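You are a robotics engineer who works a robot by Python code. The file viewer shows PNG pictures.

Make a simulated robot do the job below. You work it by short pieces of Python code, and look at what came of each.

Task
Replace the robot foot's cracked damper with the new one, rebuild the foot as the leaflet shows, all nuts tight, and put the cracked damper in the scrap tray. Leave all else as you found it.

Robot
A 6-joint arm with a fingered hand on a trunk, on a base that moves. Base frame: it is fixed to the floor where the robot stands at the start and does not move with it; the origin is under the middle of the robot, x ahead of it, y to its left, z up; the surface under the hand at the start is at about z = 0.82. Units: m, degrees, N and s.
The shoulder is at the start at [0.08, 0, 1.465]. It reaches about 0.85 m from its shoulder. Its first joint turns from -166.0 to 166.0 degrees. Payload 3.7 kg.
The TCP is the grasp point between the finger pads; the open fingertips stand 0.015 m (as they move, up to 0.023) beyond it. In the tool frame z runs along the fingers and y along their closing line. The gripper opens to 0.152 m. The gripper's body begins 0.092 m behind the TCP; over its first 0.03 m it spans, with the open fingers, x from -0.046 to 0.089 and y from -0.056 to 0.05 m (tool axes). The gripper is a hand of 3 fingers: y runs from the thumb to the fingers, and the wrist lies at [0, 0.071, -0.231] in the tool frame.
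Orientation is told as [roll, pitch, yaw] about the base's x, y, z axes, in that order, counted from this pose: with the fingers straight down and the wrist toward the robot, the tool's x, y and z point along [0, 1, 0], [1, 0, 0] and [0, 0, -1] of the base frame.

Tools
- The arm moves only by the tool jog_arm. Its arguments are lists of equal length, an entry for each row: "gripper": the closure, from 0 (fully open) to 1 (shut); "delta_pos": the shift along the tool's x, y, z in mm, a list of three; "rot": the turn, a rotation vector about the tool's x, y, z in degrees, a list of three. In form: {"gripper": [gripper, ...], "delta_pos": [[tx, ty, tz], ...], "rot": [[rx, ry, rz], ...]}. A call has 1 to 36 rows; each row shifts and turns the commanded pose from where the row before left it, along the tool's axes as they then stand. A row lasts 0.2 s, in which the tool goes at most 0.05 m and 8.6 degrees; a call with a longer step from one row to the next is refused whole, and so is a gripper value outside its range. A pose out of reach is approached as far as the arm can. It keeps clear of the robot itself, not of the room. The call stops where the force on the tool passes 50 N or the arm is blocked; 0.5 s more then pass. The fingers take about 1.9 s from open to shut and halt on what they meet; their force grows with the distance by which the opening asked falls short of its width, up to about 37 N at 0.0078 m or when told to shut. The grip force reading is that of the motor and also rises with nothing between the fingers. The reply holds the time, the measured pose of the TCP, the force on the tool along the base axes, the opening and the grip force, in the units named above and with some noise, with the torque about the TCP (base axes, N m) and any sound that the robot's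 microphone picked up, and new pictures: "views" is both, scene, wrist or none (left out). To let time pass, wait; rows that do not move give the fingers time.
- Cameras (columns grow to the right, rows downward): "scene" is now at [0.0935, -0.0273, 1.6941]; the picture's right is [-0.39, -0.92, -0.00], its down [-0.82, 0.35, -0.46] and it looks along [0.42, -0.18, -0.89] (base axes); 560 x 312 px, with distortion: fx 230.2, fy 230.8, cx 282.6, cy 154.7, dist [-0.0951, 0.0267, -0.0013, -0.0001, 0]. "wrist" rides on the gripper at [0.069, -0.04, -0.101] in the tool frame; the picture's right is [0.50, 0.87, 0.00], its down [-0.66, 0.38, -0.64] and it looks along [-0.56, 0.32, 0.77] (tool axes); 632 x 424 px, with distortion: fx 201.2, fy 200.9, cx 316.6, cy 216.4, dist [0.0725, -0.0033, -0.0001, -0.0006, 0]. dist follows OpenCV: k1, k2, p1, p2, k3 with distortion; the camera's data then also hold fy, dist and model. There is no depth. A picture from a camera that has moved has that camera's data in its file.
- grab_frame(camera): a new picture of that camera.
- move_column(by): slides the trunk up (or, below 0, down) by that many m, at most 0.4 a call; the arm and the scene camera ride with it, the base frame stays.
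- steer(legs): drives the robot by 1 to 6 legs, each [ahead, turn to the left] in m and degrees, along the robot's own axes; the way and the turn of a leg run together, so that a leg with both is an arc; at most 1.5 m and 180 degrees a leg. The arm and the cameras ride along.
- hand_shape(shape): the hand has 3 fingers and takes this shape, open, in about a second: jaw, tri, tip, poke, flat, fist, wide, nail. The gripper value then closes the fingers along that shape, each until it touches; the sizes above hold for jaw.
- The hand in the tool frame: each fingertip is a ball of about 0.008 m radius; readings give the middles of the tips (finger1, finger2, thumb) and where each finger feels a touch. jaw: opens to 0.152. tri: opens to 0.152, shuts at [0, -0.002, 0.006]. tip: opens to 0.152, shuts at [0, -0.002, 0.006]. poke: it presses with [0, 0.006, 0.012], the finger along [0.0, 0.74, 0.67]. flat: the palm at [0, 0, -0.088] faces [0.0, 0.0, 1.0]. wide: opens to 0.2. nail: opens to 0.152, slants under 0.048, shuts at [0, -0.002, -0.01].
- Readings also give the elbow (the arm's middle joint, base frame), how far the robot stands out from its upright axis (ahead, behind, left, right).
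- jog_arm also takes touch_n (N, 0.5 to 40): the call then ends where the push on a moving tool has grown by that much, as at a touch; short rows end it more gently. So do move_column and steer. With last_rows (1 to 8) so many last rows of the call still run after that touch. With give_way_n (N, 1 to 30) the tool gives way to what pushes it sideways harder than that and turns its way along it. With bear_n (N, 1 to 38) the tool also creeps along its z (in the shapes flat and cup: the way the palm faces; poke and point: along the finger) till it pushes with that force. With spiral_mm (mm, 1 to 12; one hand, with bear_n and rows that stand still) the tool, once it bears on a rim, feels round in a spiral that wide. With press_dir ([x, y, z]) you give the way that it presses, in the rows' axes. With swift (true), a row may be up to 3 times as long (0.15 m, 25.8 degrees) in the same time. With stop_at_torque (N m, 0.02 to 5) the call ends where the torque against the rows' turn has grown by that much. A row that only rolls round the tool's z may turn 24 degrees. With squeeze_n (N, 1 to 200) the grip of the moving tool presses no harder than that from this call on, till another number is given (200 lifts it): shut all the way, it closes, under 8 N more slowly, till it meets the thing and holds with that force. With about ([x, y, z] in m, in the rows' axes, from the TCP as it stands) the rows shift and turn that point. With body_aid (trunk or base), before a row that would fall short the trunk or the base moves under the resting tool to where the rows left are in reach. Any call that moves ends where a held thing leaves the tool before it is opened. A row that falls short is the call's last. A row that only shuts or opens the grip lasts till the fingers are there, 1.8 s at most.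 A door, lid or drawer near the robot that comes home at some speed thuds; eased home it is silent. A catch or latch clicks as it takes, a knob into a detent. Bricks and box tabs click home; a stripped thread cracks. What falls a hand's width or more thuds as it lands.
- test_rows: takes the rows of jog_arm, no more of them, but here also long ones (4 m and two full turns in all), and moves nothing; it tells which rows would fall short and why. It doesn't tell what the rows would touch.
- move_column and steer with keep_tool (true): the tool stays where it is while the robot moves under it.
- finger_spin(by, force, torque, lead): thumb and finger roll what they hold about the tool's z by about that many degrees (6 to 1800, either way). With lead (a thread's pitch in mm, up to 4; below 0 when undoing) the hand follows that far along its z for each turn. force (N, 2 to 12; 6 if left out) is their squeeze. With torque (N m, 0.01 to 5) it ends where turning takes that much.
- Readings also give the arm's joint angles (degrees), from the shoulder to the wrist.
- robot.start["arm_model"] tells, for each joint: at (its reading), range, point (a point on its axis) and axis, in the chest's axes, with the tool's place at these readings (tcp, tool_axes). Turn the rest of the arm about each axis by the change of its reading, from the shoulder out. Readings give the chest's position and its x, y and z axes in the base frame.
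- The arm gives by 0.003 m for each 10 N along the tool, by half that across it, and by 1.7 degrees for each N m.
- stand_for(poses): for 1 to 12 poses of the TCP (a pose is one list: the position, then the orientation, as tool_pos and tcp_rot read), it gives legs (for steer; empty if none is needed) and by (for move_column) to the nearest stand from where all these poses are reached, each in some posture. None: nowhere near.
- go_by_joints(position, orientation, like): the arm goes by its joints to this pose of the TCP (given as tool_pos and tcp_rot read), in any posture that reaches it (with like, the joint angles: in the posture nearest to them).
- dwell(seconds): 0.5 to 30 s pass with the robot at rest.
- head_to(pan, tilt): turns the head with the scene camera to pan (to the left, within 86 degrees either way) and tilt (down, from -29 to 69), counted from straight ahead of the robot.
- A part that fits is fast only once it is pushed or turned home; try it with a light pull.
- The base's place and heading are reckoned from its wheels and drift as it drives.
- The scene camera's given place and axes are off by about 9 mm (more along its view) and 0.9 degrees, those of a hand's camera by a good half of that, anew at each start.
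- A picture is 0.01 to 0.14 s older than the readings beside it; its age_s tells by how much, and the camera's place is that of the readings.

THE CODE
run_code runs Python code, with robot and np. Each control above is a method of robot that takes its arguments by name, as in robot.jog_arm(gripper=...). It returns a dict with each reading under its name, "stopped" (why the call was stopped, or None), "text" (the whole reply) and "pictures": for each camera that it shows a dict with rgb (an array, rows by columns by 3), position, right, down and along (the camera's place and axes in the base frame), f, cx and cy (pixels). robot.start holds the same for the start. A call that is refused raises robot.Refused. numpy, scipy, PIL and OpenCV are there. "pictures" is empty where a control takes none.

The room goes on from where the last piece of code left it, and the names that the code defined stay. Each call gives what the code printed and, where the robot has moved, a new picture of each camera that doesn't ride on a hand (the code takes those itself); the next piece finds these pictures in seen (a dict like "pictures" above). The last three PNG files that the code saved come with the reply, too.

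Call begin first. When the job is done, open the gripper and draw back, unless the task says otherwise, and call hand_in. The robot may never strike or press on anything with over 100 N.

Request:
begin()

```text
The code runs in /workdir/runs/start0.
time_s: 0.0
tool_pos: [0.2413, -0.4388, 0.9807]
tcp_rot: [0.0, 0.0, -0.1]
force: [0.8, -0.2, 0.5]
ft_torque: [0.0, 0.0, 0.01]
width: 0.152
grasp_force: 0.0
shape: jaw
fingertips: [[0.0736, 0.0426, 0.0059], [-0.0737, 0.0416, 0.0063], [0.0006, -0.0837, 0.0057]]
joint angles: [62.1, 36.5, 0.0, 61.1, -38.3, -113.6, -72.8]
elbow: [0.1879, -0.2044, 1.2121]
trunk travel left (down, up): [-0.826, 0.014]
robot x, y, heading: [0.0001, 0.0006, 0.2]
stands out: [0.37, 0.268, 0.304, 0.523]
chest position: [-0.0005, 0.0004, 1.465]
chest axes: [[1.0, 0.0, 0.0], [0.0, 1.0, 0.0002], [0.0, -0.0002, 1.0]]
head pan, tilt: [-23.0, 62.9]
at 0 s; pictures: scene
```

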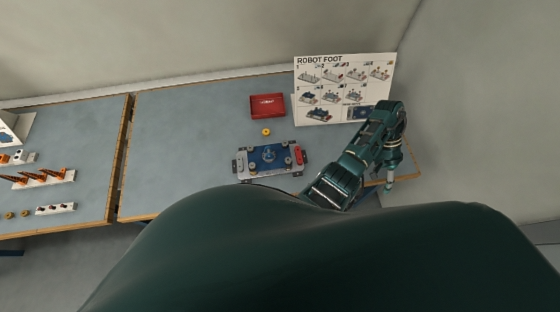

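```python
from PIL import Image
import cv2, json
print({k:(v if k!='pictures' else None) for k,v in robot.start.items()})
def save(p,name,scale=2,crop=None):
    im=Image.fromarray(p['rgb'] if isinstance(p,dict) else p)
    if crop: im=im.crop(crop)
    im=im.resize((int(im.width*scale),int(im.height*scale)),Image.LANCZOS)
    im.save(name)
r=robot.grab_frame(camera='scene')
print(r.keys())
s=r['pictures']['scene']
print({k:v for k,v in s.items() if k!='rgb'})
save(s,'a.png',5,(200,40,440,210))
r=robot.grab_frame(camera='wrist')
w=r['pictures']['wrist']
print({k:v for k,v in w.items() if k!='rgb'})
save(w,'b.png',2)
```

```text
{'stopped': None, 'text': 'time_s: 0.0\ntool_pos: [0.2413, -0.4388, 0.9807]\ntcp_rot: [0.0, 0.0, -0.1]\nforce: [0.8, -0.2, 0.5]\nft_torque: [0.0, 0.0, 0.01]\nwidth: 0.152\ngrasp_force: 0.0\nshape: jaw\nfingertips: [[0.0736, 0.0426, 0.0059], [-0.0737, 0.0416, 0.0063], [0.0006, -0.0837, 0.0057]]\njoint angles: [62.1, 36.5, 0.0, 61.1, -38.3, -113.6, -72.8]\nelbow: [0.1879, -0.2044, 1.2121]\ntrunk travel left (down, up): [-0.826, 0.014]\nrobot x, y, heading: [0.0001, 0.0006, 0.2]\nstands out: [0.37, 0.268, 0.304, 0.523]\nchest position: [-0.0005, 0.0004, 1.465]\nchest axes: [[1.0, 0.0, 0.0], [0.0, 1.0, 0.0002], [0.0, -0.0002, 1.0]]\nhead pan, tilt: [-23.0, 62.9]', 'time_s': 0.0, 'tool_pos': [0.2413, -0.4388, 0.9807], 'tcp_rot': [0.0, 0.0, -0.1], 'force': [0.8, -0.2, 0.5], 'ft_torque': [0.0, 0.0, 0.01], 'width': 0.152, 'grasp_force': 0.0, 'shape': 'jaw', 'fingertips': [[0.0736, 0.0426, 0.0059], [-0.0737, 0.0416, 0.0063], [0.0006, -0.0837, 0.0057]], 'joint angles': [62.1, 36.5, 0.0, 61.1, -38.3, -113.6, -72.8], 'elbow': [0.1879, -0.2044, 1.2121], 'trunk travel left (down, up)': [-0.826, 0.014], 'robot x, y, heading': [0.0001, 0.0006, 0.2], 'stands out':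 [0.37, 0.268, 0.304, 0.523], 'chest position': [-0.0005, 0.0004, 1.465], 'chest axes': [[1.0, 0.0, 0.0], [0.0, 1.0, 0.0002], [0.0, -0.0002, 1.0]], 'head pan, tilt': [-23.0, 62.9], 'pictures': None, 'arm_model': {'at': [62.08, 36.51, 0.0, 61.1, -38.28, -113.57, -72.84], 'range': [[-164.0, 164.0], [-66.0, 124.0], [0.0, 0.0], [2.0, 147.0], [-164.0, 164.0], [-115.0, 55.0], [-172.0, 172.0]], 'point': [[0.08, 0.0002, 0.0983], [0.08, 0.0002, 0.0001], [0.1085, -0.0536, -0.0822], [0.1883, -0.2041, -0.2534], [0.2293, -0.2816, -0.277], [0.3119, -0.4374, -0.2534], [0.2669, -0.4374, -0.3071]], 'axis': [[0.0, -0.0002, -1.0], [-0.8836, -0.4683, 0.0001], [0.0, 0.0, 0.0], [-0.8836, -0.4683, 0.0001], [0.4642, -0.8758, 0.1326], [-0.732, -0.295, 0.6141], [-0.6427, 0.0001, -0.7661]], 'slides': [False, False, False, False, False, False, False], 'tcp': [0.2413, -0.4374, -0.484], 'tool_axes': [[0.0001, 1.0, 0.0], [1.0, -0.0001, 0.0001], [0.0001, 0.0, -1.0]]}}
dict_keys(['stopped', 'text', 'taken', 'pictures'])
{'position': array([ 0.0935, -0.0273,  1.6941]), 'right': array([-3.915e-01, -9.202e-01, -1.000e-04]), 'down': array([-0.8191,  0.3486, -0.4555]), 'along': array([ 0.4192, -0.1782, -0.8902]), 'f': 230.2, 'cx': 282.6, 'cy': 154.7, 'fy': 230.8, 'dist': array([-0.0951,  0.0267, -0.0013, -0.0001,  0.    ]), 'model': 'radial', 'age_s': 0.043}
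{'position': array([ 0.2008, -0.3694,  1.0816]), 'right': array([8.663e-01, 4.996e-01, 8.000e-04]), 'down': array([ 0.3819, -0.6631,  0.6437]), 'along': array([ 0.3221, -0.5574, -0.7652]), 'f': 201.2, 'cx': 316.6, 'cy': 216.4, 'fy': 200.9, 'dist': array([ 0.0725, -0.0033, -0.0001, -0.0006,  0.    ]), 'model': 'radial', 'age_s': 0.037}
at 0 s; pictures: a.png, b.png
```

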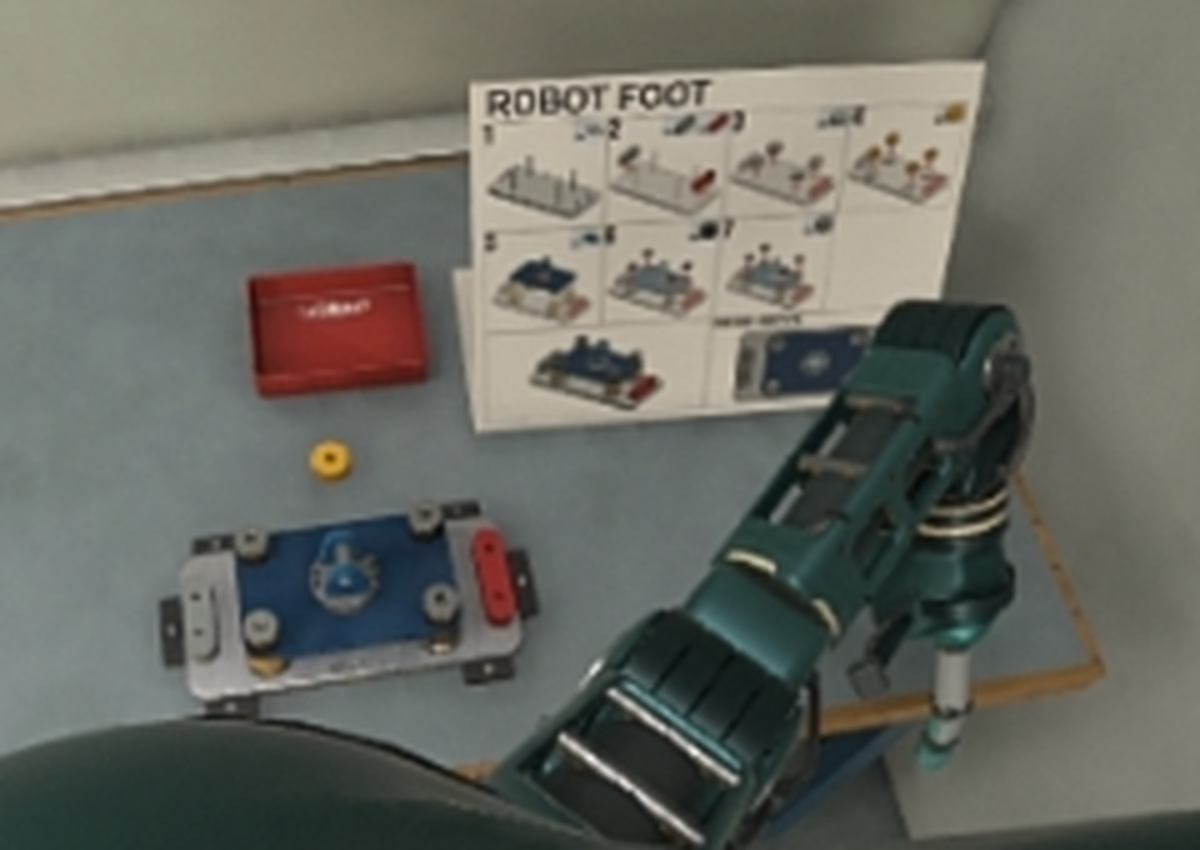

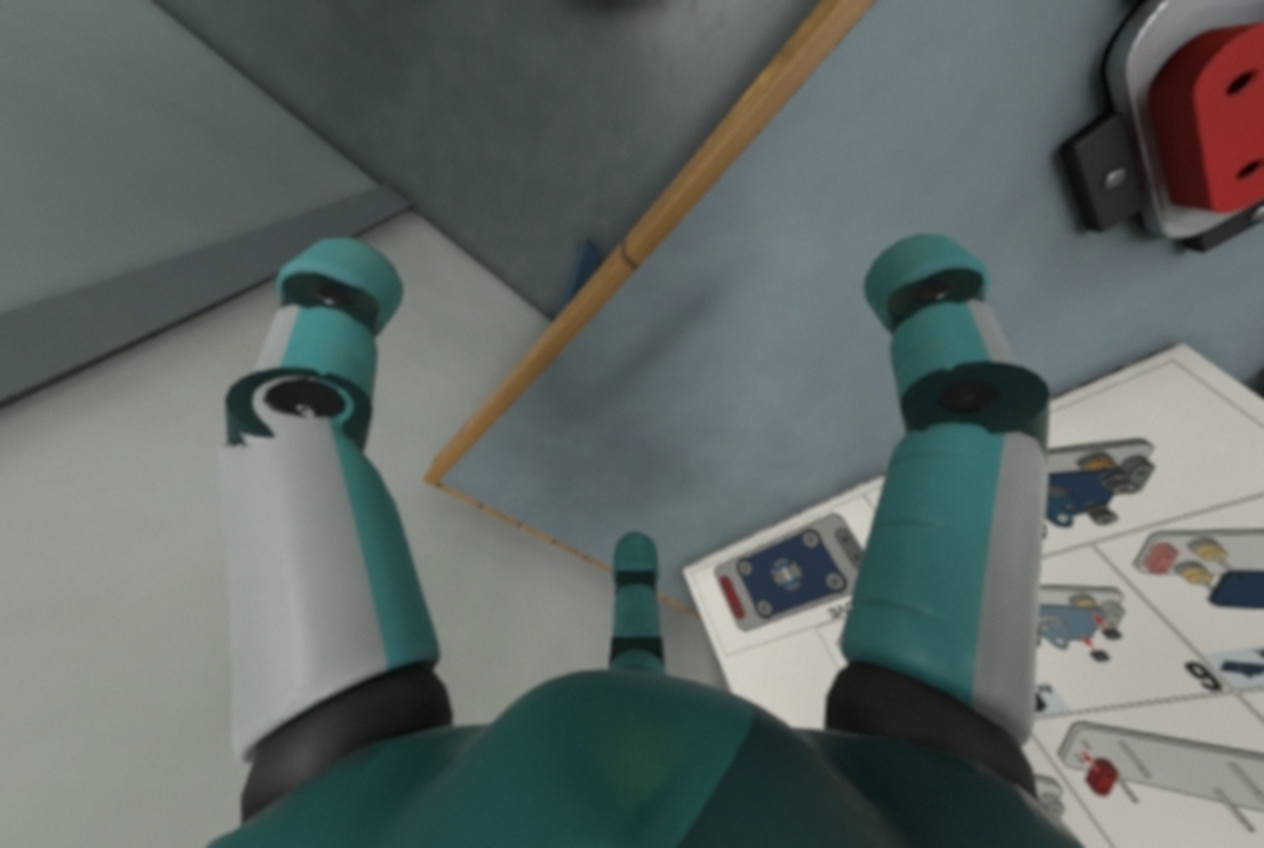

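```python
from scipy.spatial.transform import Rotation as Rot
R0=np.array([[0,1,0],[1,0,0],[0,0,-1.]]).T
def Rm(rpy): return Rot.from_euler('xyz',rpy,degrees=True).as_matrix()@R0
def rpy_of(R): return Rot.from_matrix(R@R0.T).as_euler('xyz',degrees=True)
def K(p): return np.array([[p['f'],0,p['cx']],[0,p['fy'],p['cy']],[0,0,1.]])
def ray(p,u,v):
    x=cv2.undistortPointsIter(np.array([[[u,v]]],float),K(p),np.array(p['dist'],float),None,None,(3,100,1e-9))[0,0]
    d=x[0]*np.array(p['right'])+x[1]*np.array(p['down'])+np.array(p['along'])
    return d/np.linalg.norm(d)
def onz(p,u,v,z):
    d=ray(p,u,v); o=np.array(p['position']); return o+d*(z-o[2])/d[2]
def proj(p,X):
    X=np.atleast_2d(np.array(X,float))-np.array(p['position'])
    C=np.stack([X@np.array(p['right']),X@np.array(p['down']),X@np.array(p['along'])],1)
    return cv2.projectPoints(C,np.zeros(3),np.zeros(3),K(p),np.array(p['dist'],float))[0][:,0]
def tri(obs):
    A=np.zeros((3,3));b=np.zeros(3)
    for p,u,v in obs:
        d=ray(p,u,v);M=np.eye(3)-np.outer(d,d);A+=M;b+=M@np.array(p['position'])
    X=np.linalg.solve(A,b)
    return X,[np.round(proj(p,X)[0]-[u,v],1) for p,u,v in obs]
np.set_printoptions(precision=4,suppress=True,linewidth=150)
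def c5(x,y): return 200+x/5,40+y/5
for n,(x,y,z) in dict(new=(330,460,.83),tray=(338,330,.83),nutFL=(252,541,.87),nutFR=(425,516,.87),nutNL=(261,628,.87),nutNR=(440,602,.87),leafBL=(477,432,.82),leafBR=(900,400,.82),corner=(1103,672,.82),edge=(480,770,.82),edge2=(820,718,.82),back=(0,215,.82),back2=(465,160,.82)).items():
    print(n,onz(s,*c5(x,y),z))
print(onz(w,215,240,.82),onz(w,592,172,.82),onz(w,341,285,.82))
save(s,'a.png',3)
```

```text
new [ 0.6333 -0.1766  0.83  ]
tray [ 0.7666 -0.2361  0.83  ]
nutFL [ 0.5605 -0.0828  0.87  ]
nutFR [ 0.5266 -0.2222  0.87  ]
nutNL [ 0.4842 -0.0634  0.87  ]
nutNR [ 0.4498 -0.2021  0.87  ]
leafBL [ 0.6152 -0.3125  0.82  ]
leafBR [ 0.4937 -0.6964  0.82  ]
corner [ 0.1908 -0.7017  0.82  ]
edge [ 0.3249 -0.1829  0.82  ]
edge2 [ 0.2546 -0.4549  0.82  ]
back [1.0566 0.0293 0.82  ]
back2 [ 0.9348 -0.445   0.82  ]
[ 0.177  -0.7029  0.82  ] [ 0.5875 -0.3124  0.82  ] [ 0.4663 -0.7144  0.82  ]
at 0 s; pictures: a.png
```

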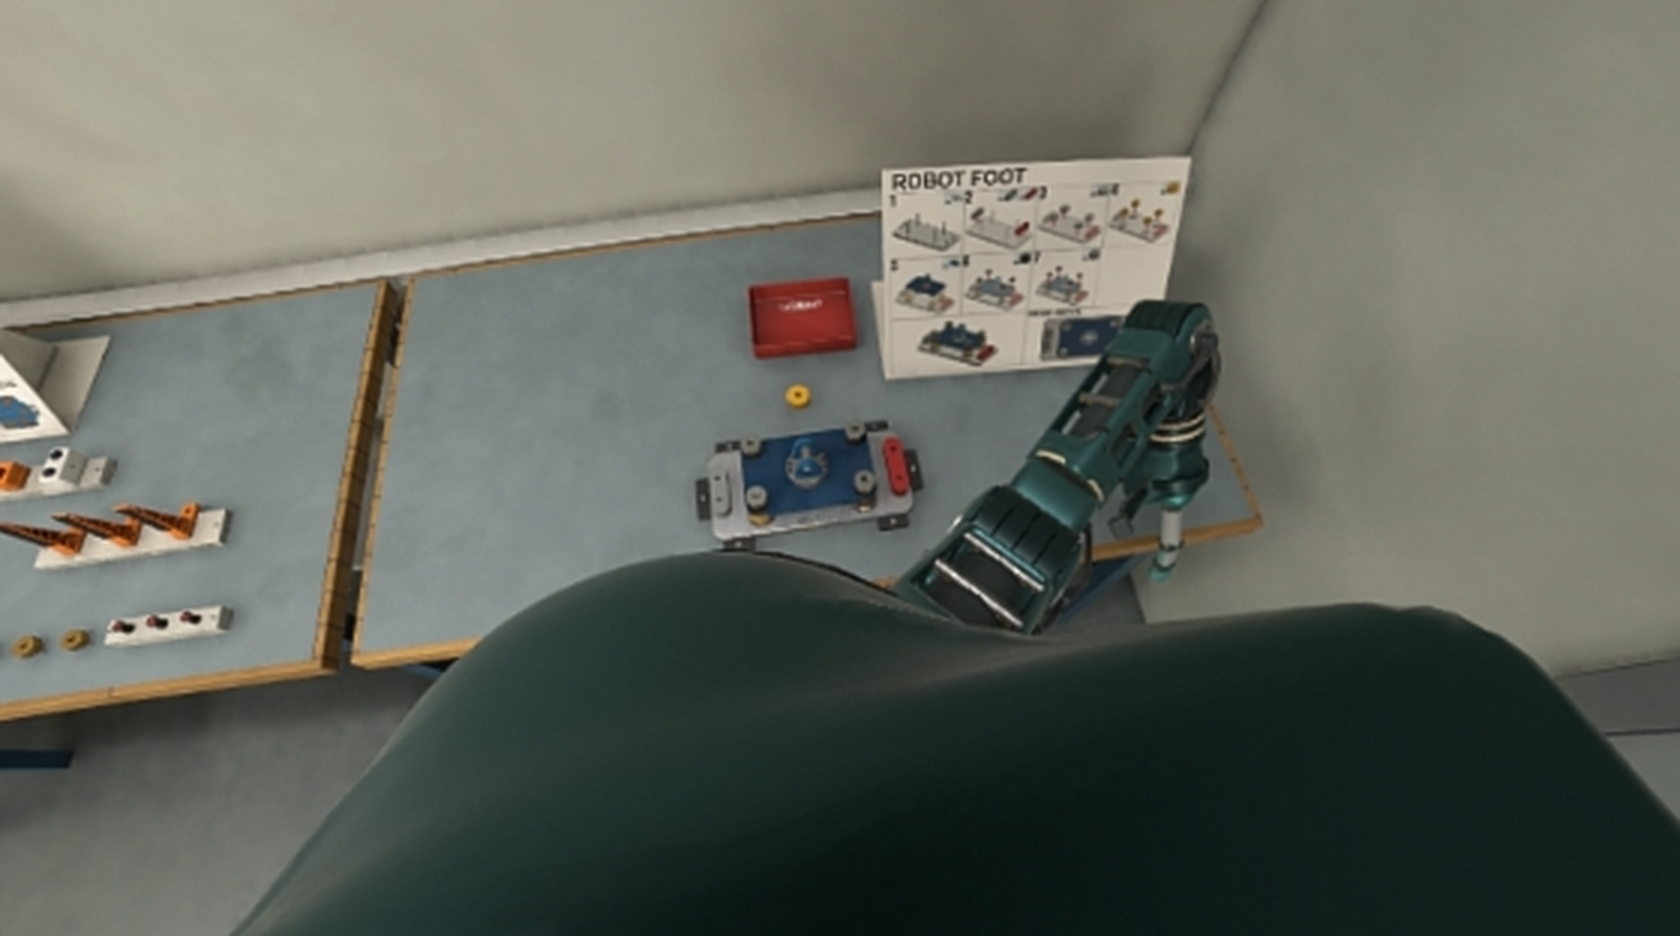

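```python
from scipy.optimize import least_squares
AM=robot.start['arm_model']
def fk(q):
    T=np.eye(4)
    for i in range(7):
        a=np.array(AM['axis'][i]);p=np.array(AM['point'][i])
        if np.linalg.norm(a)<.5: continue
        R=Rot.from_rotvec(a/np.linalg.norm(a)*np.radians(q[i]-AM['at'][i])).as_matrix()
        M=np.eye(4);M[:3,:3]=R;M[:3,3]=p-R@p;T=T@M
    P=T[:3,:3]@np.array(AM['tcp'])+T[:3,3]
    return P,T[:3,:3]@np.array(AM['tool_axes']).T
IDX=[0,1,3,4,5,6]
LO=np.array([AM['range'][i][0] for i in IDX]);HI=np.array([AM['range'][i][1] for i in IDX])
S={}
def upd(r):
    S.update({k:v for k,v in r.items() if k!='pictures'}); return r
upd(robot.start)
def ik(P,R,q0=None,chest=None):
    chest=np.array(S['chest position'] if chest is None else chest)
    C=np.array(S['chest axes']).T
    P=C.T@(np.array(P)-chest); R=C.T@R
    q0=np.array(S['joint angles'] if q0 is None else q0,float)
    def f(x):
        q=np.zeros(7);q[IDX]=x;p,r=fk(q)
        return np.r_[(p-P)*1000,Rot.from_matrix(r@R.T).as_rotvec()*200]
    o=least_squares(f,np.clip(q0[IDX],LO+.01,HI-.01),bounds=(LO,HI))
    q=np.zeros(7);q[IDX]=o.x
    return np.round(q,1),round(float(np.linalg.norm(o.fun)),1)
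def pos(): return np.array(S['tool_pos'])
def rot(): return Rm(S['tcp_rot'])
def rows_to(P,R,g,step=0.03,astep=6,P0=None,Rs=None):
    P0=pos() if P0 is None else P0; Rs=rot() if Rs is None else Rs
    d=np.array(P)-P0; rv=Rot.from_matrix(Rs.T@R).as_rotvec()
    n=int(max(1,np.ceil(np.linalg.norm(d)/step),np.ceil(np.degrees(np.linalg.norm(rv))/astep)))
    dp=[];rr=[];Rc=Rs.copy()
    for i in range(n):
        dp.append((Rc.T@d/n*1000).tolist());rr.append(np.degrees(rv/n).tolist());Rc=Rc@Rot.from_rotvec(rv/n).as_matrix()
    return dict(gripper=[g]*n,delta_pos=dp,rot=rr)
G=[0.0]
def brief(r=None):
    print('t',S['time_s'],'pos',S['tool_pos'],'rot',S['tcp_rot'],'F',S['force'],'T',S['ft_torque'],'w',S['width'],'gf',S['grasp_force'],'q',S['joint angles'],'STOP' if S['stopped'] else '',S['stopped'] or '')
def move(P=None,R=None,g=None,step=0.03,astep=6,quiet=False,**kw):
    if g is not None: G[0]=g
    P=pos() if P is None else np.array(P,float)
    R=rot() if R is None else (np.array(R) if np.ndim(R)==2 else Rm(R))
    rows=rows_to(P,R,G[0],step,astep)
    n=len(rows['gripper'])
    for i in range(0,n,36):
        r=upd(robot.jog_arm(**{k:v[i:i+36] for k,v in rows.items()},**kw))
        if r['stopped']: break
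    if not quiet or r['stopped']: brief()
    return r
def wr(): return robot.grab_frame(camera='wrist')['pictures']['wrist']
def sc(): return robot.grab_frame(camera='scene')['pictures']['scene']
CP=np.array([0.069,-0.04,-0.101]);CR=np.array([[0.5,0.866,0],[-0.663,0.383,-0.643],[-0.557,0.322,0.766]]).T
for yaw in [-90,-60,-30,0,30,60,90,120]:
    print(yaw,ik([0.5,-0.14,0.88],Rm([0,0,yaw])),ik([0.5,-0.14,1.0],Rm([0,0,yaw])))
def look(cam,head,elev):
    # camera optical axis heading, elevation (deg), picture upside-down (hand above)
    a=np.array([np.cos(np.radians(head))*np.cos(np.radians(elev)),np.sin(np.radians(head))*np.cos(np.radians(elev)),np.sin(np.radians(elev))])
    rt=np.array([-np.sin(np.radians(head)),np.cos(np.radians(head)),0]);dn=np.cross(a,rt)
    R=np.stack([rt,dn,a],1)@CR.T
    U,_,V=np.linalg.svd(R);R=U@V
    return np.array(cam)-R@CP,R
for cam,h,e in [([0.36,-0.45,1.08],-16,-10),([0.36,-0.45,1.08],-16,-25),([0.36,-0.45,1.1],-16,0)]:
    P,R=look(cam,h,e);print(P,rpy_of(R),ik(P,R))
```

```text
-90 (array([ 26.7,  34.9,   0. ,  41.6,  35.3, -95.9,  60.9]), 0.0) (array([  26.3,   31.5,    0. ,   72.4,   40.5, -115. ,   79.8]), 16.0)
-60 (array([ 23.9,  48.6,   0. ,  13.5,  22.4, -95.1,  31.5]), 3.0) (array([  23.9,   57.5,    0. ,   17.4,   24.4, -115. ,   38.8]), 35.9)
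-30 (array([ 20. ,  49.2,   0. ,  13.5,   6.5, -99.9,   8.9]), 10.7) (array([  20.1,   64.8,    0. ,    2. ,    6.8, -111.9,    9.9]), 25.8)
0 (array([ 16. ,  49.1,   0. ,  13.5, -10.4, -99.2, -14.3]), 9.7) (array([  16. ,   64.7,    0. ,    2. ,  -10.8, -111.2,  -15.8]), 26.9)
30 (array([ 12.3,  48.4,   0. ,  13.5, -25.7, -93.3, -36.5]), 0.1) (array([  12.4,   54.4,    0. ,   23.9,  -28.4, -115. ,  -46.9]), 38.1)
60 (array([  9.9,  32.5,   0. ,  46.3, -37.2, -93.9, -67.4]), 0.0) (array([  10. ,   30.1,    0. ,   76.5,  -42. , -115. ,  -85.9]), 3.0)
90 (array([  9.5,  23.5,   0. ,  62. , -40. , -80.5, -94.4]), 0.0) (array([   9.4,   23.9,    0. ,   87.7,  -40.2, -100.5, -111. ]), 0.0)
120 (array([  11.7,   16.8,    0. ,   72.6,  -32.2,  -64.2, -123.9]), 0.0) (array([  11.7,   18.4,    0. ,   96.4,  -28.8,  -86.2, -137.2]), 0.0)
[ 0.4812 -0.4846  1.0538] [-35.9793 -18.7405  50.1216] (array([ 52.5,  37.3,   0. ,  68.7, -18.4, -73.2, -84. ]), 0.0)
[ 0.4705 -0.4816  1.0221] [-21.9674 -12.188   46.362 ] (array([ 49.6,  45.6,   0. ,  50.9, -27.3, -76.2, -84.1]), 0.0)
[ 0.4837 -0.4853  1.0961] [-45.877  -22.5175  53.6183] (array([ 54.6,  33.5,   0. ,  79.8, -12. , -72.6, -83.9]), 0.0)
at 0 s; pictures: none, as the robot has not moved
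```

```python
for yaw in [120,150,180,210,240]:
    print(yaw,ik([0.5,-0.14,0.88],Rm([0,0,yaw]),[10,20,0,70,0,-60,-160 if yaw<=180 else 160]),ik([0.5,-0.14,1.0],Rm([0,0,yaw]),[10,20,0,70,0,-60,-160 if yaw<=180 else 160]))
P,R=look([0.31,-0.43,1.08],-16,-5);print(P,rpy_of(R),ik(P,R))
print(robot.test_rows(**rows_to(P,R,0))['text'])
move(P,R)
w=wr();save(w['rgb'][::-1,::-1],'a.png',2.5)
```

```text
120 (array([  11.7,   16.8,    0. ,   72.6,  -32.2,  -64.2, -123.9]), 0.0) (array([  11.7,   18.4,    0. ,   96.4,  -28.8,  -86.2, -137.2]), 0.0)
150 (array([  16.3,   13.2,    0. ,   77.8,  -11.1,  -52.4, -162.6]), 0.0) (array([  16.3,   15.4,    0. ,  101. ,   -9. ,  -77.4, -167.5]), 0.0)
180 (array([   9.9,   11.5,    0. ,   77. ,  -14.1,  -46.6, -172. ]), 67.4) (array([  10.9,   12.9,    0. ,  101.9,   -9.3,  -72.7, -172. ]), 81.0)
210 (array([ 26.1,  18.1,   0. ,  70.6,  35.1, -67.9, 116.4]), 0.0) (array([ 26.1,  19.5,   0. ,  94.7,  32.2, -89.3, 130.8]), 0.0)
240 (array([ 27.7,  25.4,   0. ,  58.8,  40.2, -84. ,  88.1]), 0.0) (array([  27.7,   25.3,    0. ,   85.2,   41.5, -104.1,  105.2]), 0.0)
[ 0.4329 -0.4651  1.0649] [-40.8665 -20.6997  51.7719] (array([ 57.2,  27. ,   0. ,  87.4, -12.6, -76.6, -88.6]), 0.0)
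every row is in reach
fingertips at the last pose, as now bent (base frame): [[0.428, -0.387, 1.031], [0.494, -0.481, 1.121], [0.388, -0.527, 1.031]]
t 2.7 pos [0.4325, -0.4645, 1.0667] rot [-40.8, -20.5, 51.9] F [-0.2, -1.0, -0.8] T [0.03, -0.01, 0.01] w 0.152 gf 0.0 q [57.2, 26.8, 0.0, 88.2, -12.5, -77.2, -89.0]
at 3 s; pictures: scene, a.png
```

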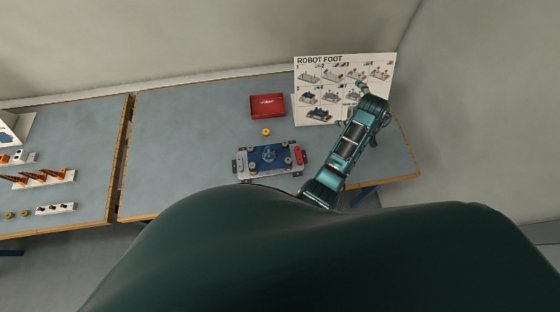

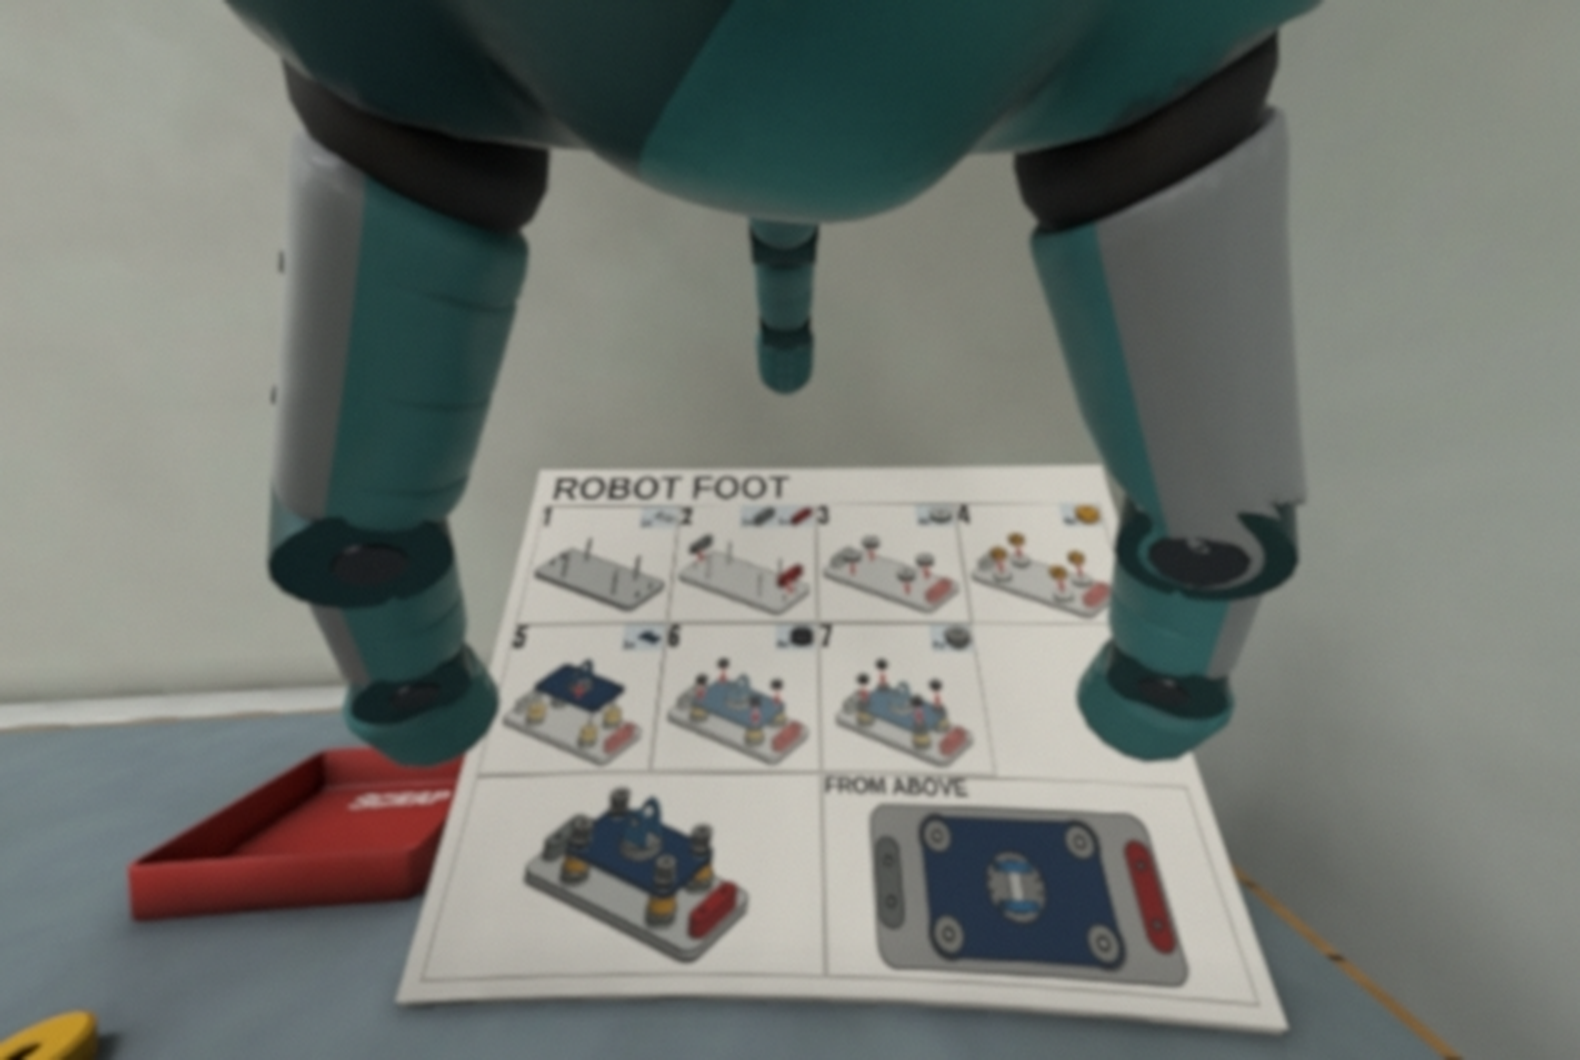

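```python
def fl(x,y,k=2.5): return 631-(x/k-.5),423-(y/k-.5)
print(tri([(w,*fl(540,470)),(s,881/3-.5,170/3-.5)]))
print(tri([(w,*fl(397,1002)),(s,885/3-.5,379/3-.5)]))
print(onz(w,*fl(397,1002),.82),onz(w,*fl(1287,1030),.82))
print(tri([(w,*fl(1103,465)),(s,1190/3-.5,156/3-.5)]))
```

```text
(array([ 0.7586, -0.3534,  1.0835]), [array([-0.9,  0.5]), array([-0.3,  0.4])])
(array([ 0.6194, -0.3094,  0.8092]), [array([-4.5,  7.2]), array([-0.2,  1.4])])
[ 0.5988 -0.3129  0.82  ] [ 0.4753 -0.7192  0.82  ]
(array([ 0.6268, -0.7616,  1.0852]), [array([ 4.2, -0.6]), array([1.7, 0.3])])
at 3 s; pictures: none, as the robot has not moved
```

```python
LA=np.array([0.5988,-0.3129,.82]);LB=np.array([0.4753,-0.7192,.82]);LT=np.array([0.7586,-0.3534,1.0835])
ex=(LB-LA)/np.linalg.norm(LB-LA);ey=LT-LA;ey-=ex*(ey@ex);print(np.linalg.norm(ey));ey/=np.linalg.norm(ey);en=np.cross(ex,ey);print(ex,ey,en)
def rect(p,k=3500,x0=0,x1=.425,y0=0,y1=.31):
    xs,ys=np.meshgrid(np.arange(x0,x1,1/k),np.arange(y1,y0,-1/k))
    X=LA+xs[...,None]*ex+ys[...,None]*ey
    return warp(p,X)
def warp(p,X):
    X=X-np.array(p['position'])
    x=X@np.array(p['right']);y=X@np.array(p['down']);z=X@np.array(p['along'])
    z=np.maximum(z,1e-3);x=x/z;y=y/z;k1,k2,p1,p2,k3=p['dist'];r2=x*x+y*y;f=1+k1*r2+k2*r2*r2
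    u=p['f']*(x*f+2*p1*x*y+p2*(r2+2*x*x))+p['cx'];v=p['fy']*(y*f+p1*(r2+2*y*y)+2*p2*x*y)+p['cy']
    u[r2>8]=-10
    return cv2.remap(p['rgb'],u.astype(np.float32),v.astype(np.float32),cv2.INTER_CUBIC)
def wavg(n=4):
    ps=[wr() for i in range(n)];p=dict(ps[-1]);p['rgb']=np.mean([q['rgb'] for q in ps],0).round().astype(np.uint8);return p
LV=[]
for a,b in [(0.30,0.24),(0.13,0.24)]:
    cam=LA+a*ex+b*ey+0.2*en
    P,R=look(cam,-17,-22);print(P,ik(P,R))
    t=robot.test_rows(**rows_to(P,R,0));print(t['text'])
    move(P,R);LV.append(wavg())
save(LV[0]['rgb'][::-1,::-1],'a.png',4,(130,100,500,400));save(LV[1]['rgb'][::-1,::-1],'b.png',4,(130,100,500,400))
```

```text
0.31072314955916897
[-0.2908 -0.9568  0.    ] [ 0.5071 -0.1541  0.848 ] [-0.8114  0.2466  0.53  ]
[ 0.5837 -0.6219  1.0777] (array([ 50.5,  67.2,   0. ,  13.5, -34.3, -47.4, -66.1]), 89.3)
would fall short: row 5, 6, 7, 8 (row 5: the arm is stretched; short by 0.018 m and 1.0 degrees; no clear posture reaches the last pose from here; it does with the base 0.3 m ahead and 0.0 to the left and the trunk moved by -0.15; with body_aid the robot looks for a place from which the rows are in reach)
fingertips at the last pose, as now bent (base frame): [[0.573, -0.542, 1.052], [0.658, -0.644, 1.111], [0.53, -0.681, 1.051]]
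t 4.4 pos [0.5131, -0.549, 1.0705] rot [-32.1, -17.3, 48.7] F [0.3, 0.4, -1.2] T [-0.02, 0.01, -0.03] w 0.152 gf 0.0 q [53.0, 65.8, 0.0, 14.2, -24.9, -51.9, -75.0]  
[ 0.6331 -0.4593  1.0777] (array([ 37.5,  67.5,   0. ,  13.5, -33.5, -61.6, -60.1]), 31.0)
would fall short: row 1, 2, 3, 4, 5, 6 (row 1: the arm is stretched; short by 0.016 m and 1.0 degrees; no clear posture reaches the last pose from here; it does with the base 0.1 m ahead and 0.0 to the left and the trunk moved by -0.15; with body_aid the robot looks for a place from which the rows are in reach)
fingertips at the last pose, as now bent (base frame): [[0.624, -0.381, 1.053], [0.709, -0.484, 1.112], [0.58, -0.52, 1.053]]
t 5.0 pos [0.5197, -0.5425, 1.0718] rot [-31.6, -17.0, 48.6] F [0.1, 0.2, 0.2] T [-0.01, 0.01, 0.01] w 0.152 gf 0.0 q [52.0, 65.8, 0.0, 14.4, -25.5, -52.9, -74.3]
at 5 s; pictures: scene, a.png, b.png
```

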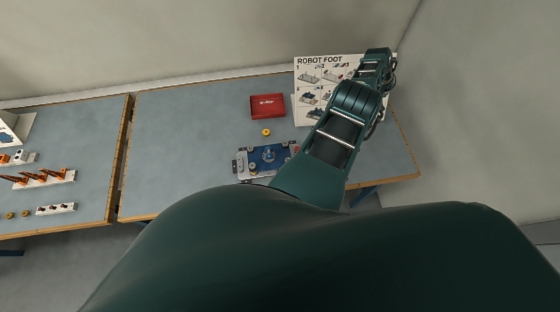

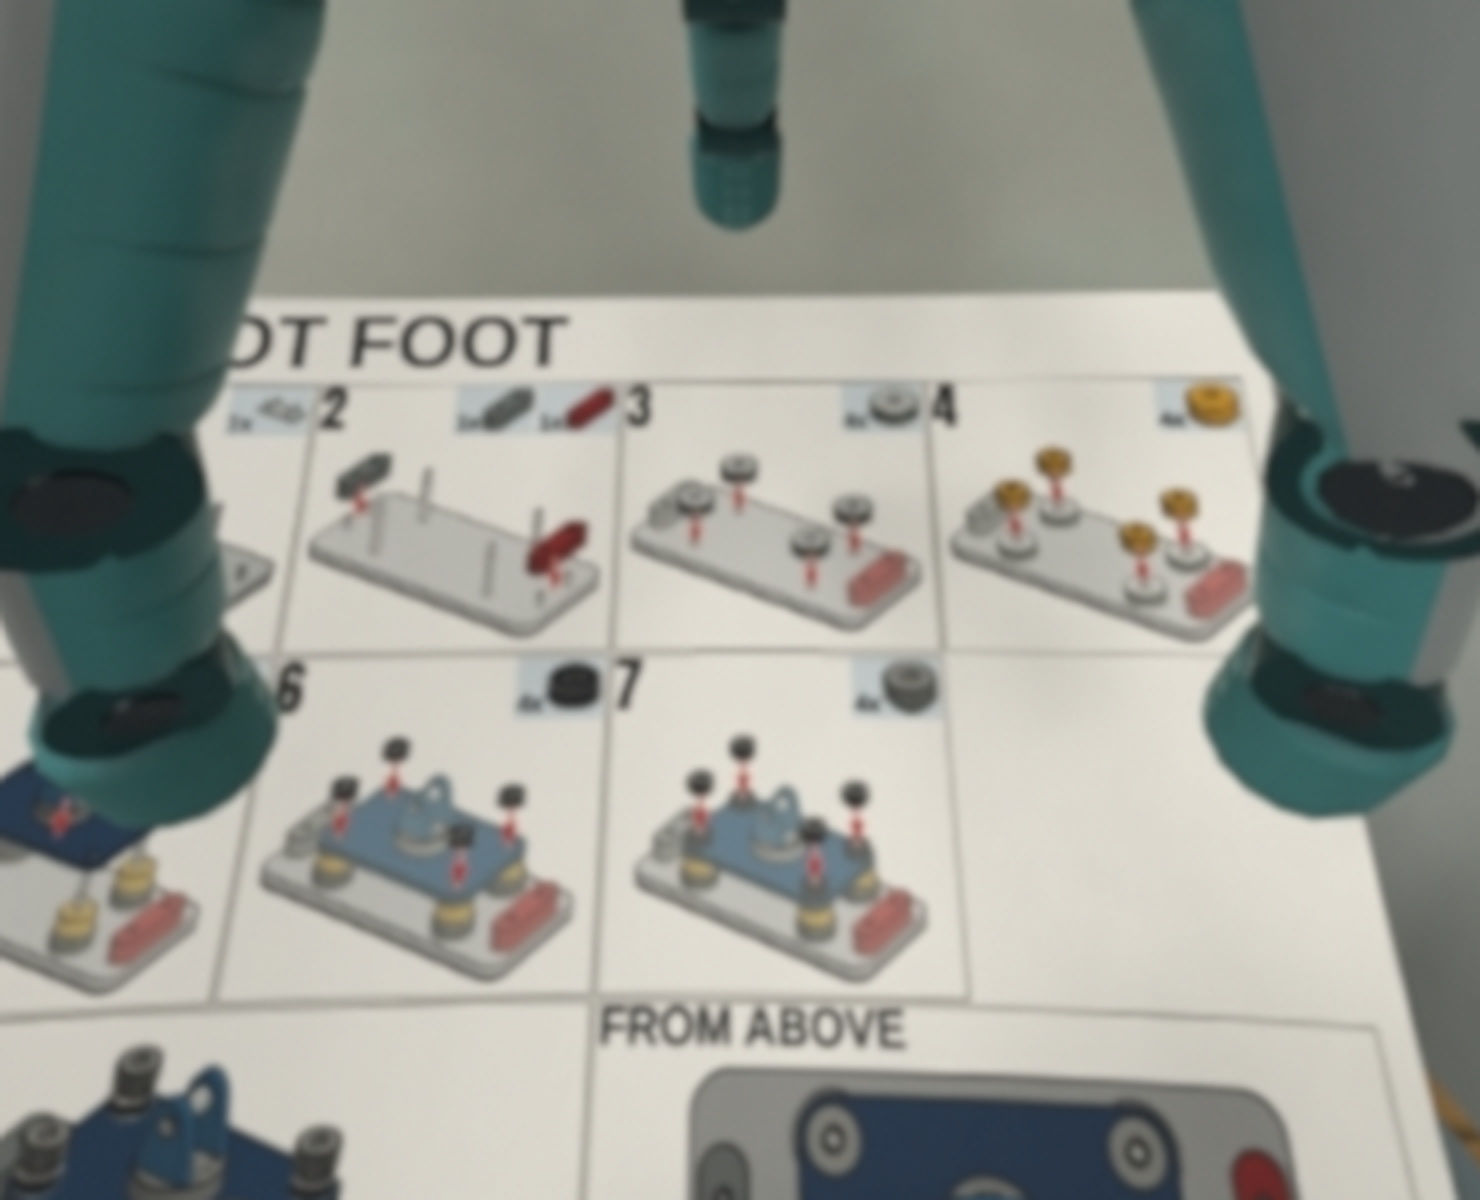

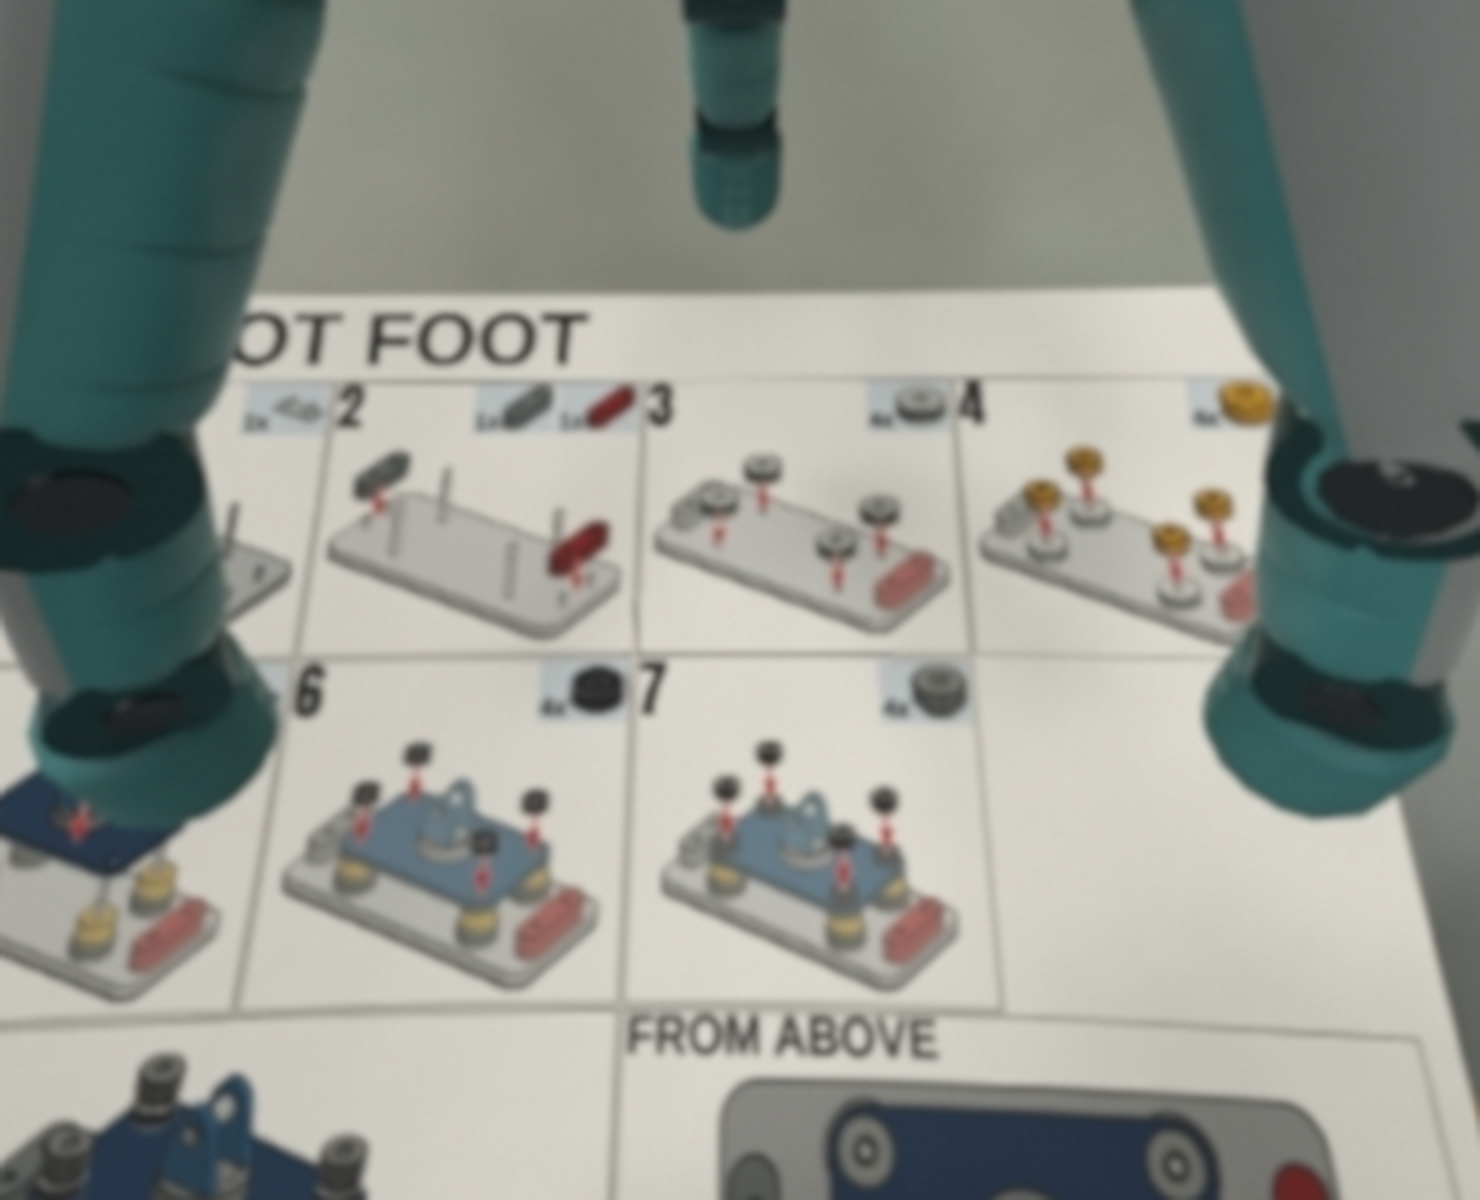

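```python
cam=LA+0.13*ex+0.12*ey+0.21*en
P,R=look(cam,-17,-25);print(P,ik(P,R))
if ik(P,R)[1]<1:
    move(P,R);LV.append(wavg())
    save(LV[-1]['rgb'][::-1,::-1],'a.png',4,(130,100,500,400))
move([0.45,-0.35,1.05],R)
print(ik([0.48,-0.14,1.02],Rm([0,0,90])))
move([0.48,-0.14,1.02],[0,0,90])
w=wavg();save(w,'b.png',2.5)
```

```text
[ 0.5614 -0.4375  0.9752] (array([ 39.7,  58.1,   0. ,  13.5, -35.8, -58. , -58.9]), 14.8)
t 7.3 pos [0.4481, -0.3516, 1.0507] rot [-22.1, -12.1, 45.2] F [-0.5, 0.2, 0.2] T [0.0, -0.03, 0.0] w 0.152 gf 0.1 q [40.1, 25.6, 0.0, 94.6, -30.8, -101.7, -86.7]  
(array([   9.7,   21.5,    0. ,   96. ,  -41. , -104.9, -115.2]), 0.0)
t 9.6 pos [0.4838, -0.14, 1.0208] rot [0.3, -0.4, 89.9] F [1.4, 0.0, -0.6] T [0.01, 0.01, -0.03] w 0.152 gf 0.1 q [9.9, 22.3, 0.0, 94.9, -40.7, -105.1, -115.2]
at 10 s; pictures: scene, b.png
```

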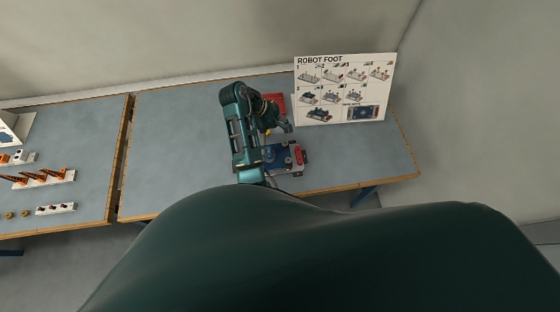

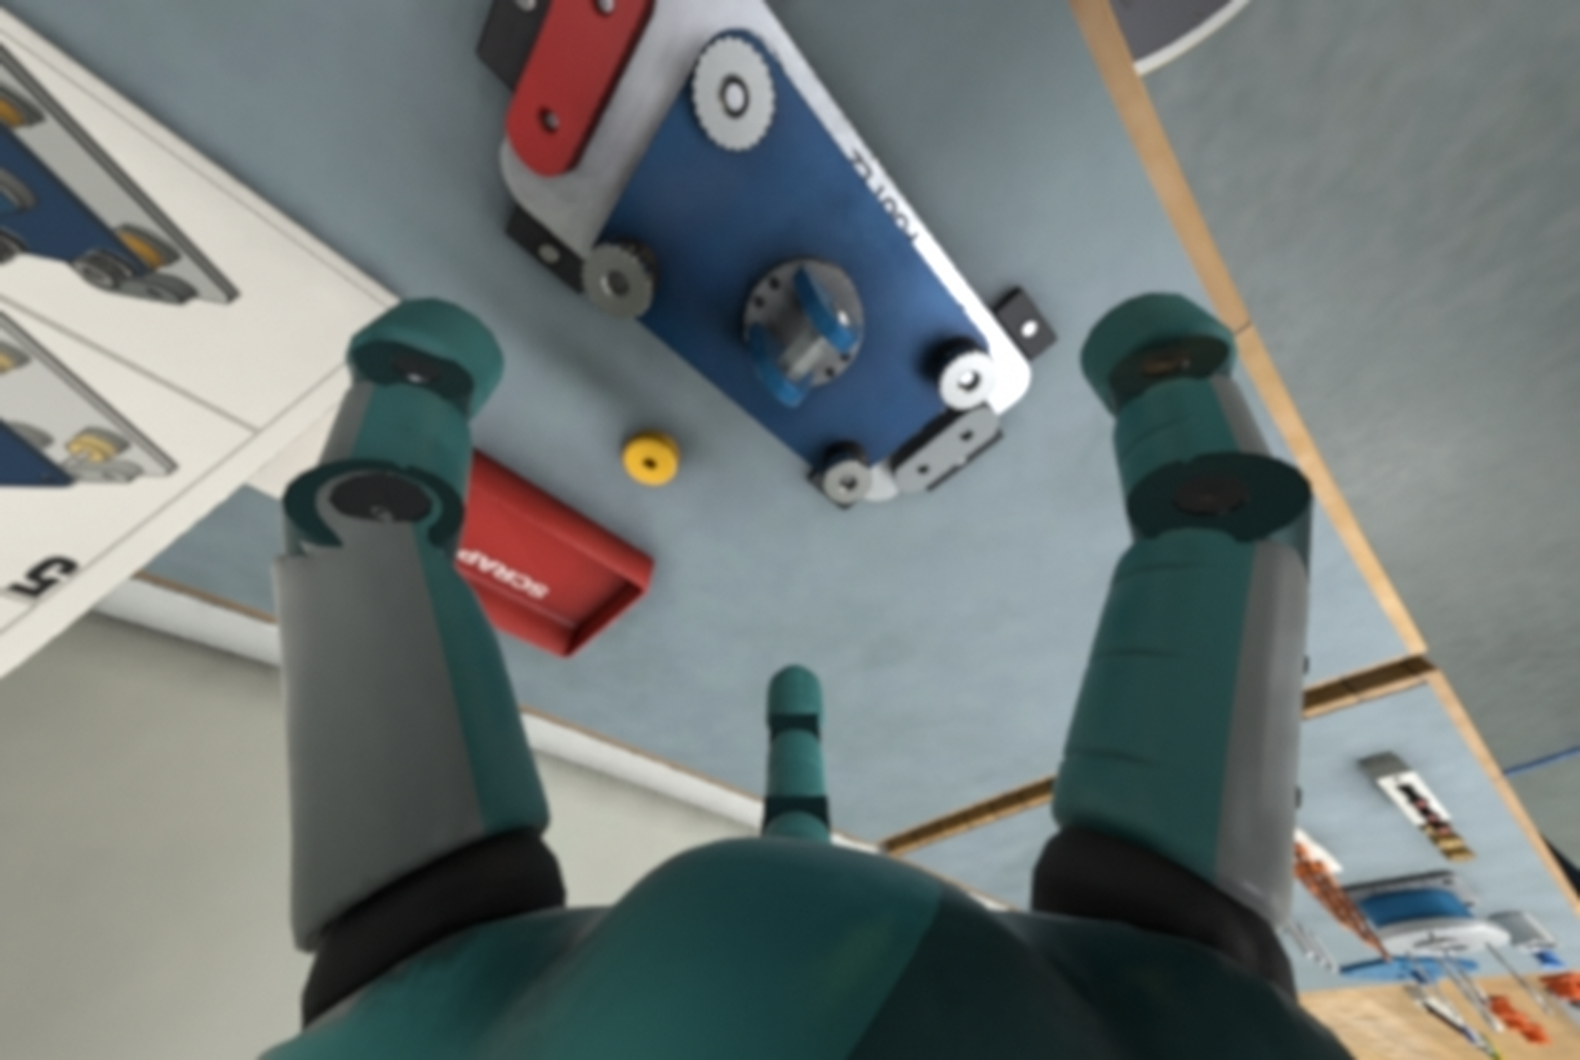

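```python
def go(P=None,R=None,g=None,tol=0.0007,**kw):
    P=pos() if P is None else np.array(P,float)
    R=rot() if R is None else (np.array(R) if np.ndim(R)==2 else Rm(R))
    r=move(P,R,g,quiet=True,**kw)
    for i in range(2):
        if r['stopped']: break
        e=np.linalg.norm(pos()-P);a=np.degrees(Rot.from_matrix(rot().T@R).magnitude())
        if e<tol and a<0.35: break
        if e>0.012: print('far off',e);break
        r=move(P,R,quiet=True)
    brief();return r
V={'top0':w}
go([0.44,-0.06,1.0],[0,0,90]);V['top1']=wavg()
go([0.42,-0.17,0.99],[0,0,60]);V['top2']=wavg()
save(V['top1'],'a.png',2.5);save(V['top2'],'b.png',2.5)
```

```text
t 12.0 pos [0.4388, -0.0615, 1.0009] rot [0.1, 0.4, 90.1] F [-0.8, 0.6, -1.6] T [-0.04, -0.02, 0.01] w 0.152 gf 0.1 q [-1.9, 13.0, 0.0, 104.5, -44.2, -111.8, -107.5]  
far off 0.018738729946290392
t 13.7 pos [0.424, -0.1517, 0.9895] rot [0.0, -0.1, 65.3] F [0.1, 0.1, 0.0] T [0.01, -0.01, -0.01] w 0.152 gf 0.0 q [13.3, 16.3, 0.0, 97.2, -43.9, -115.1, -97.4]
at 14 s; pictures: scene, a.png, b.png
```

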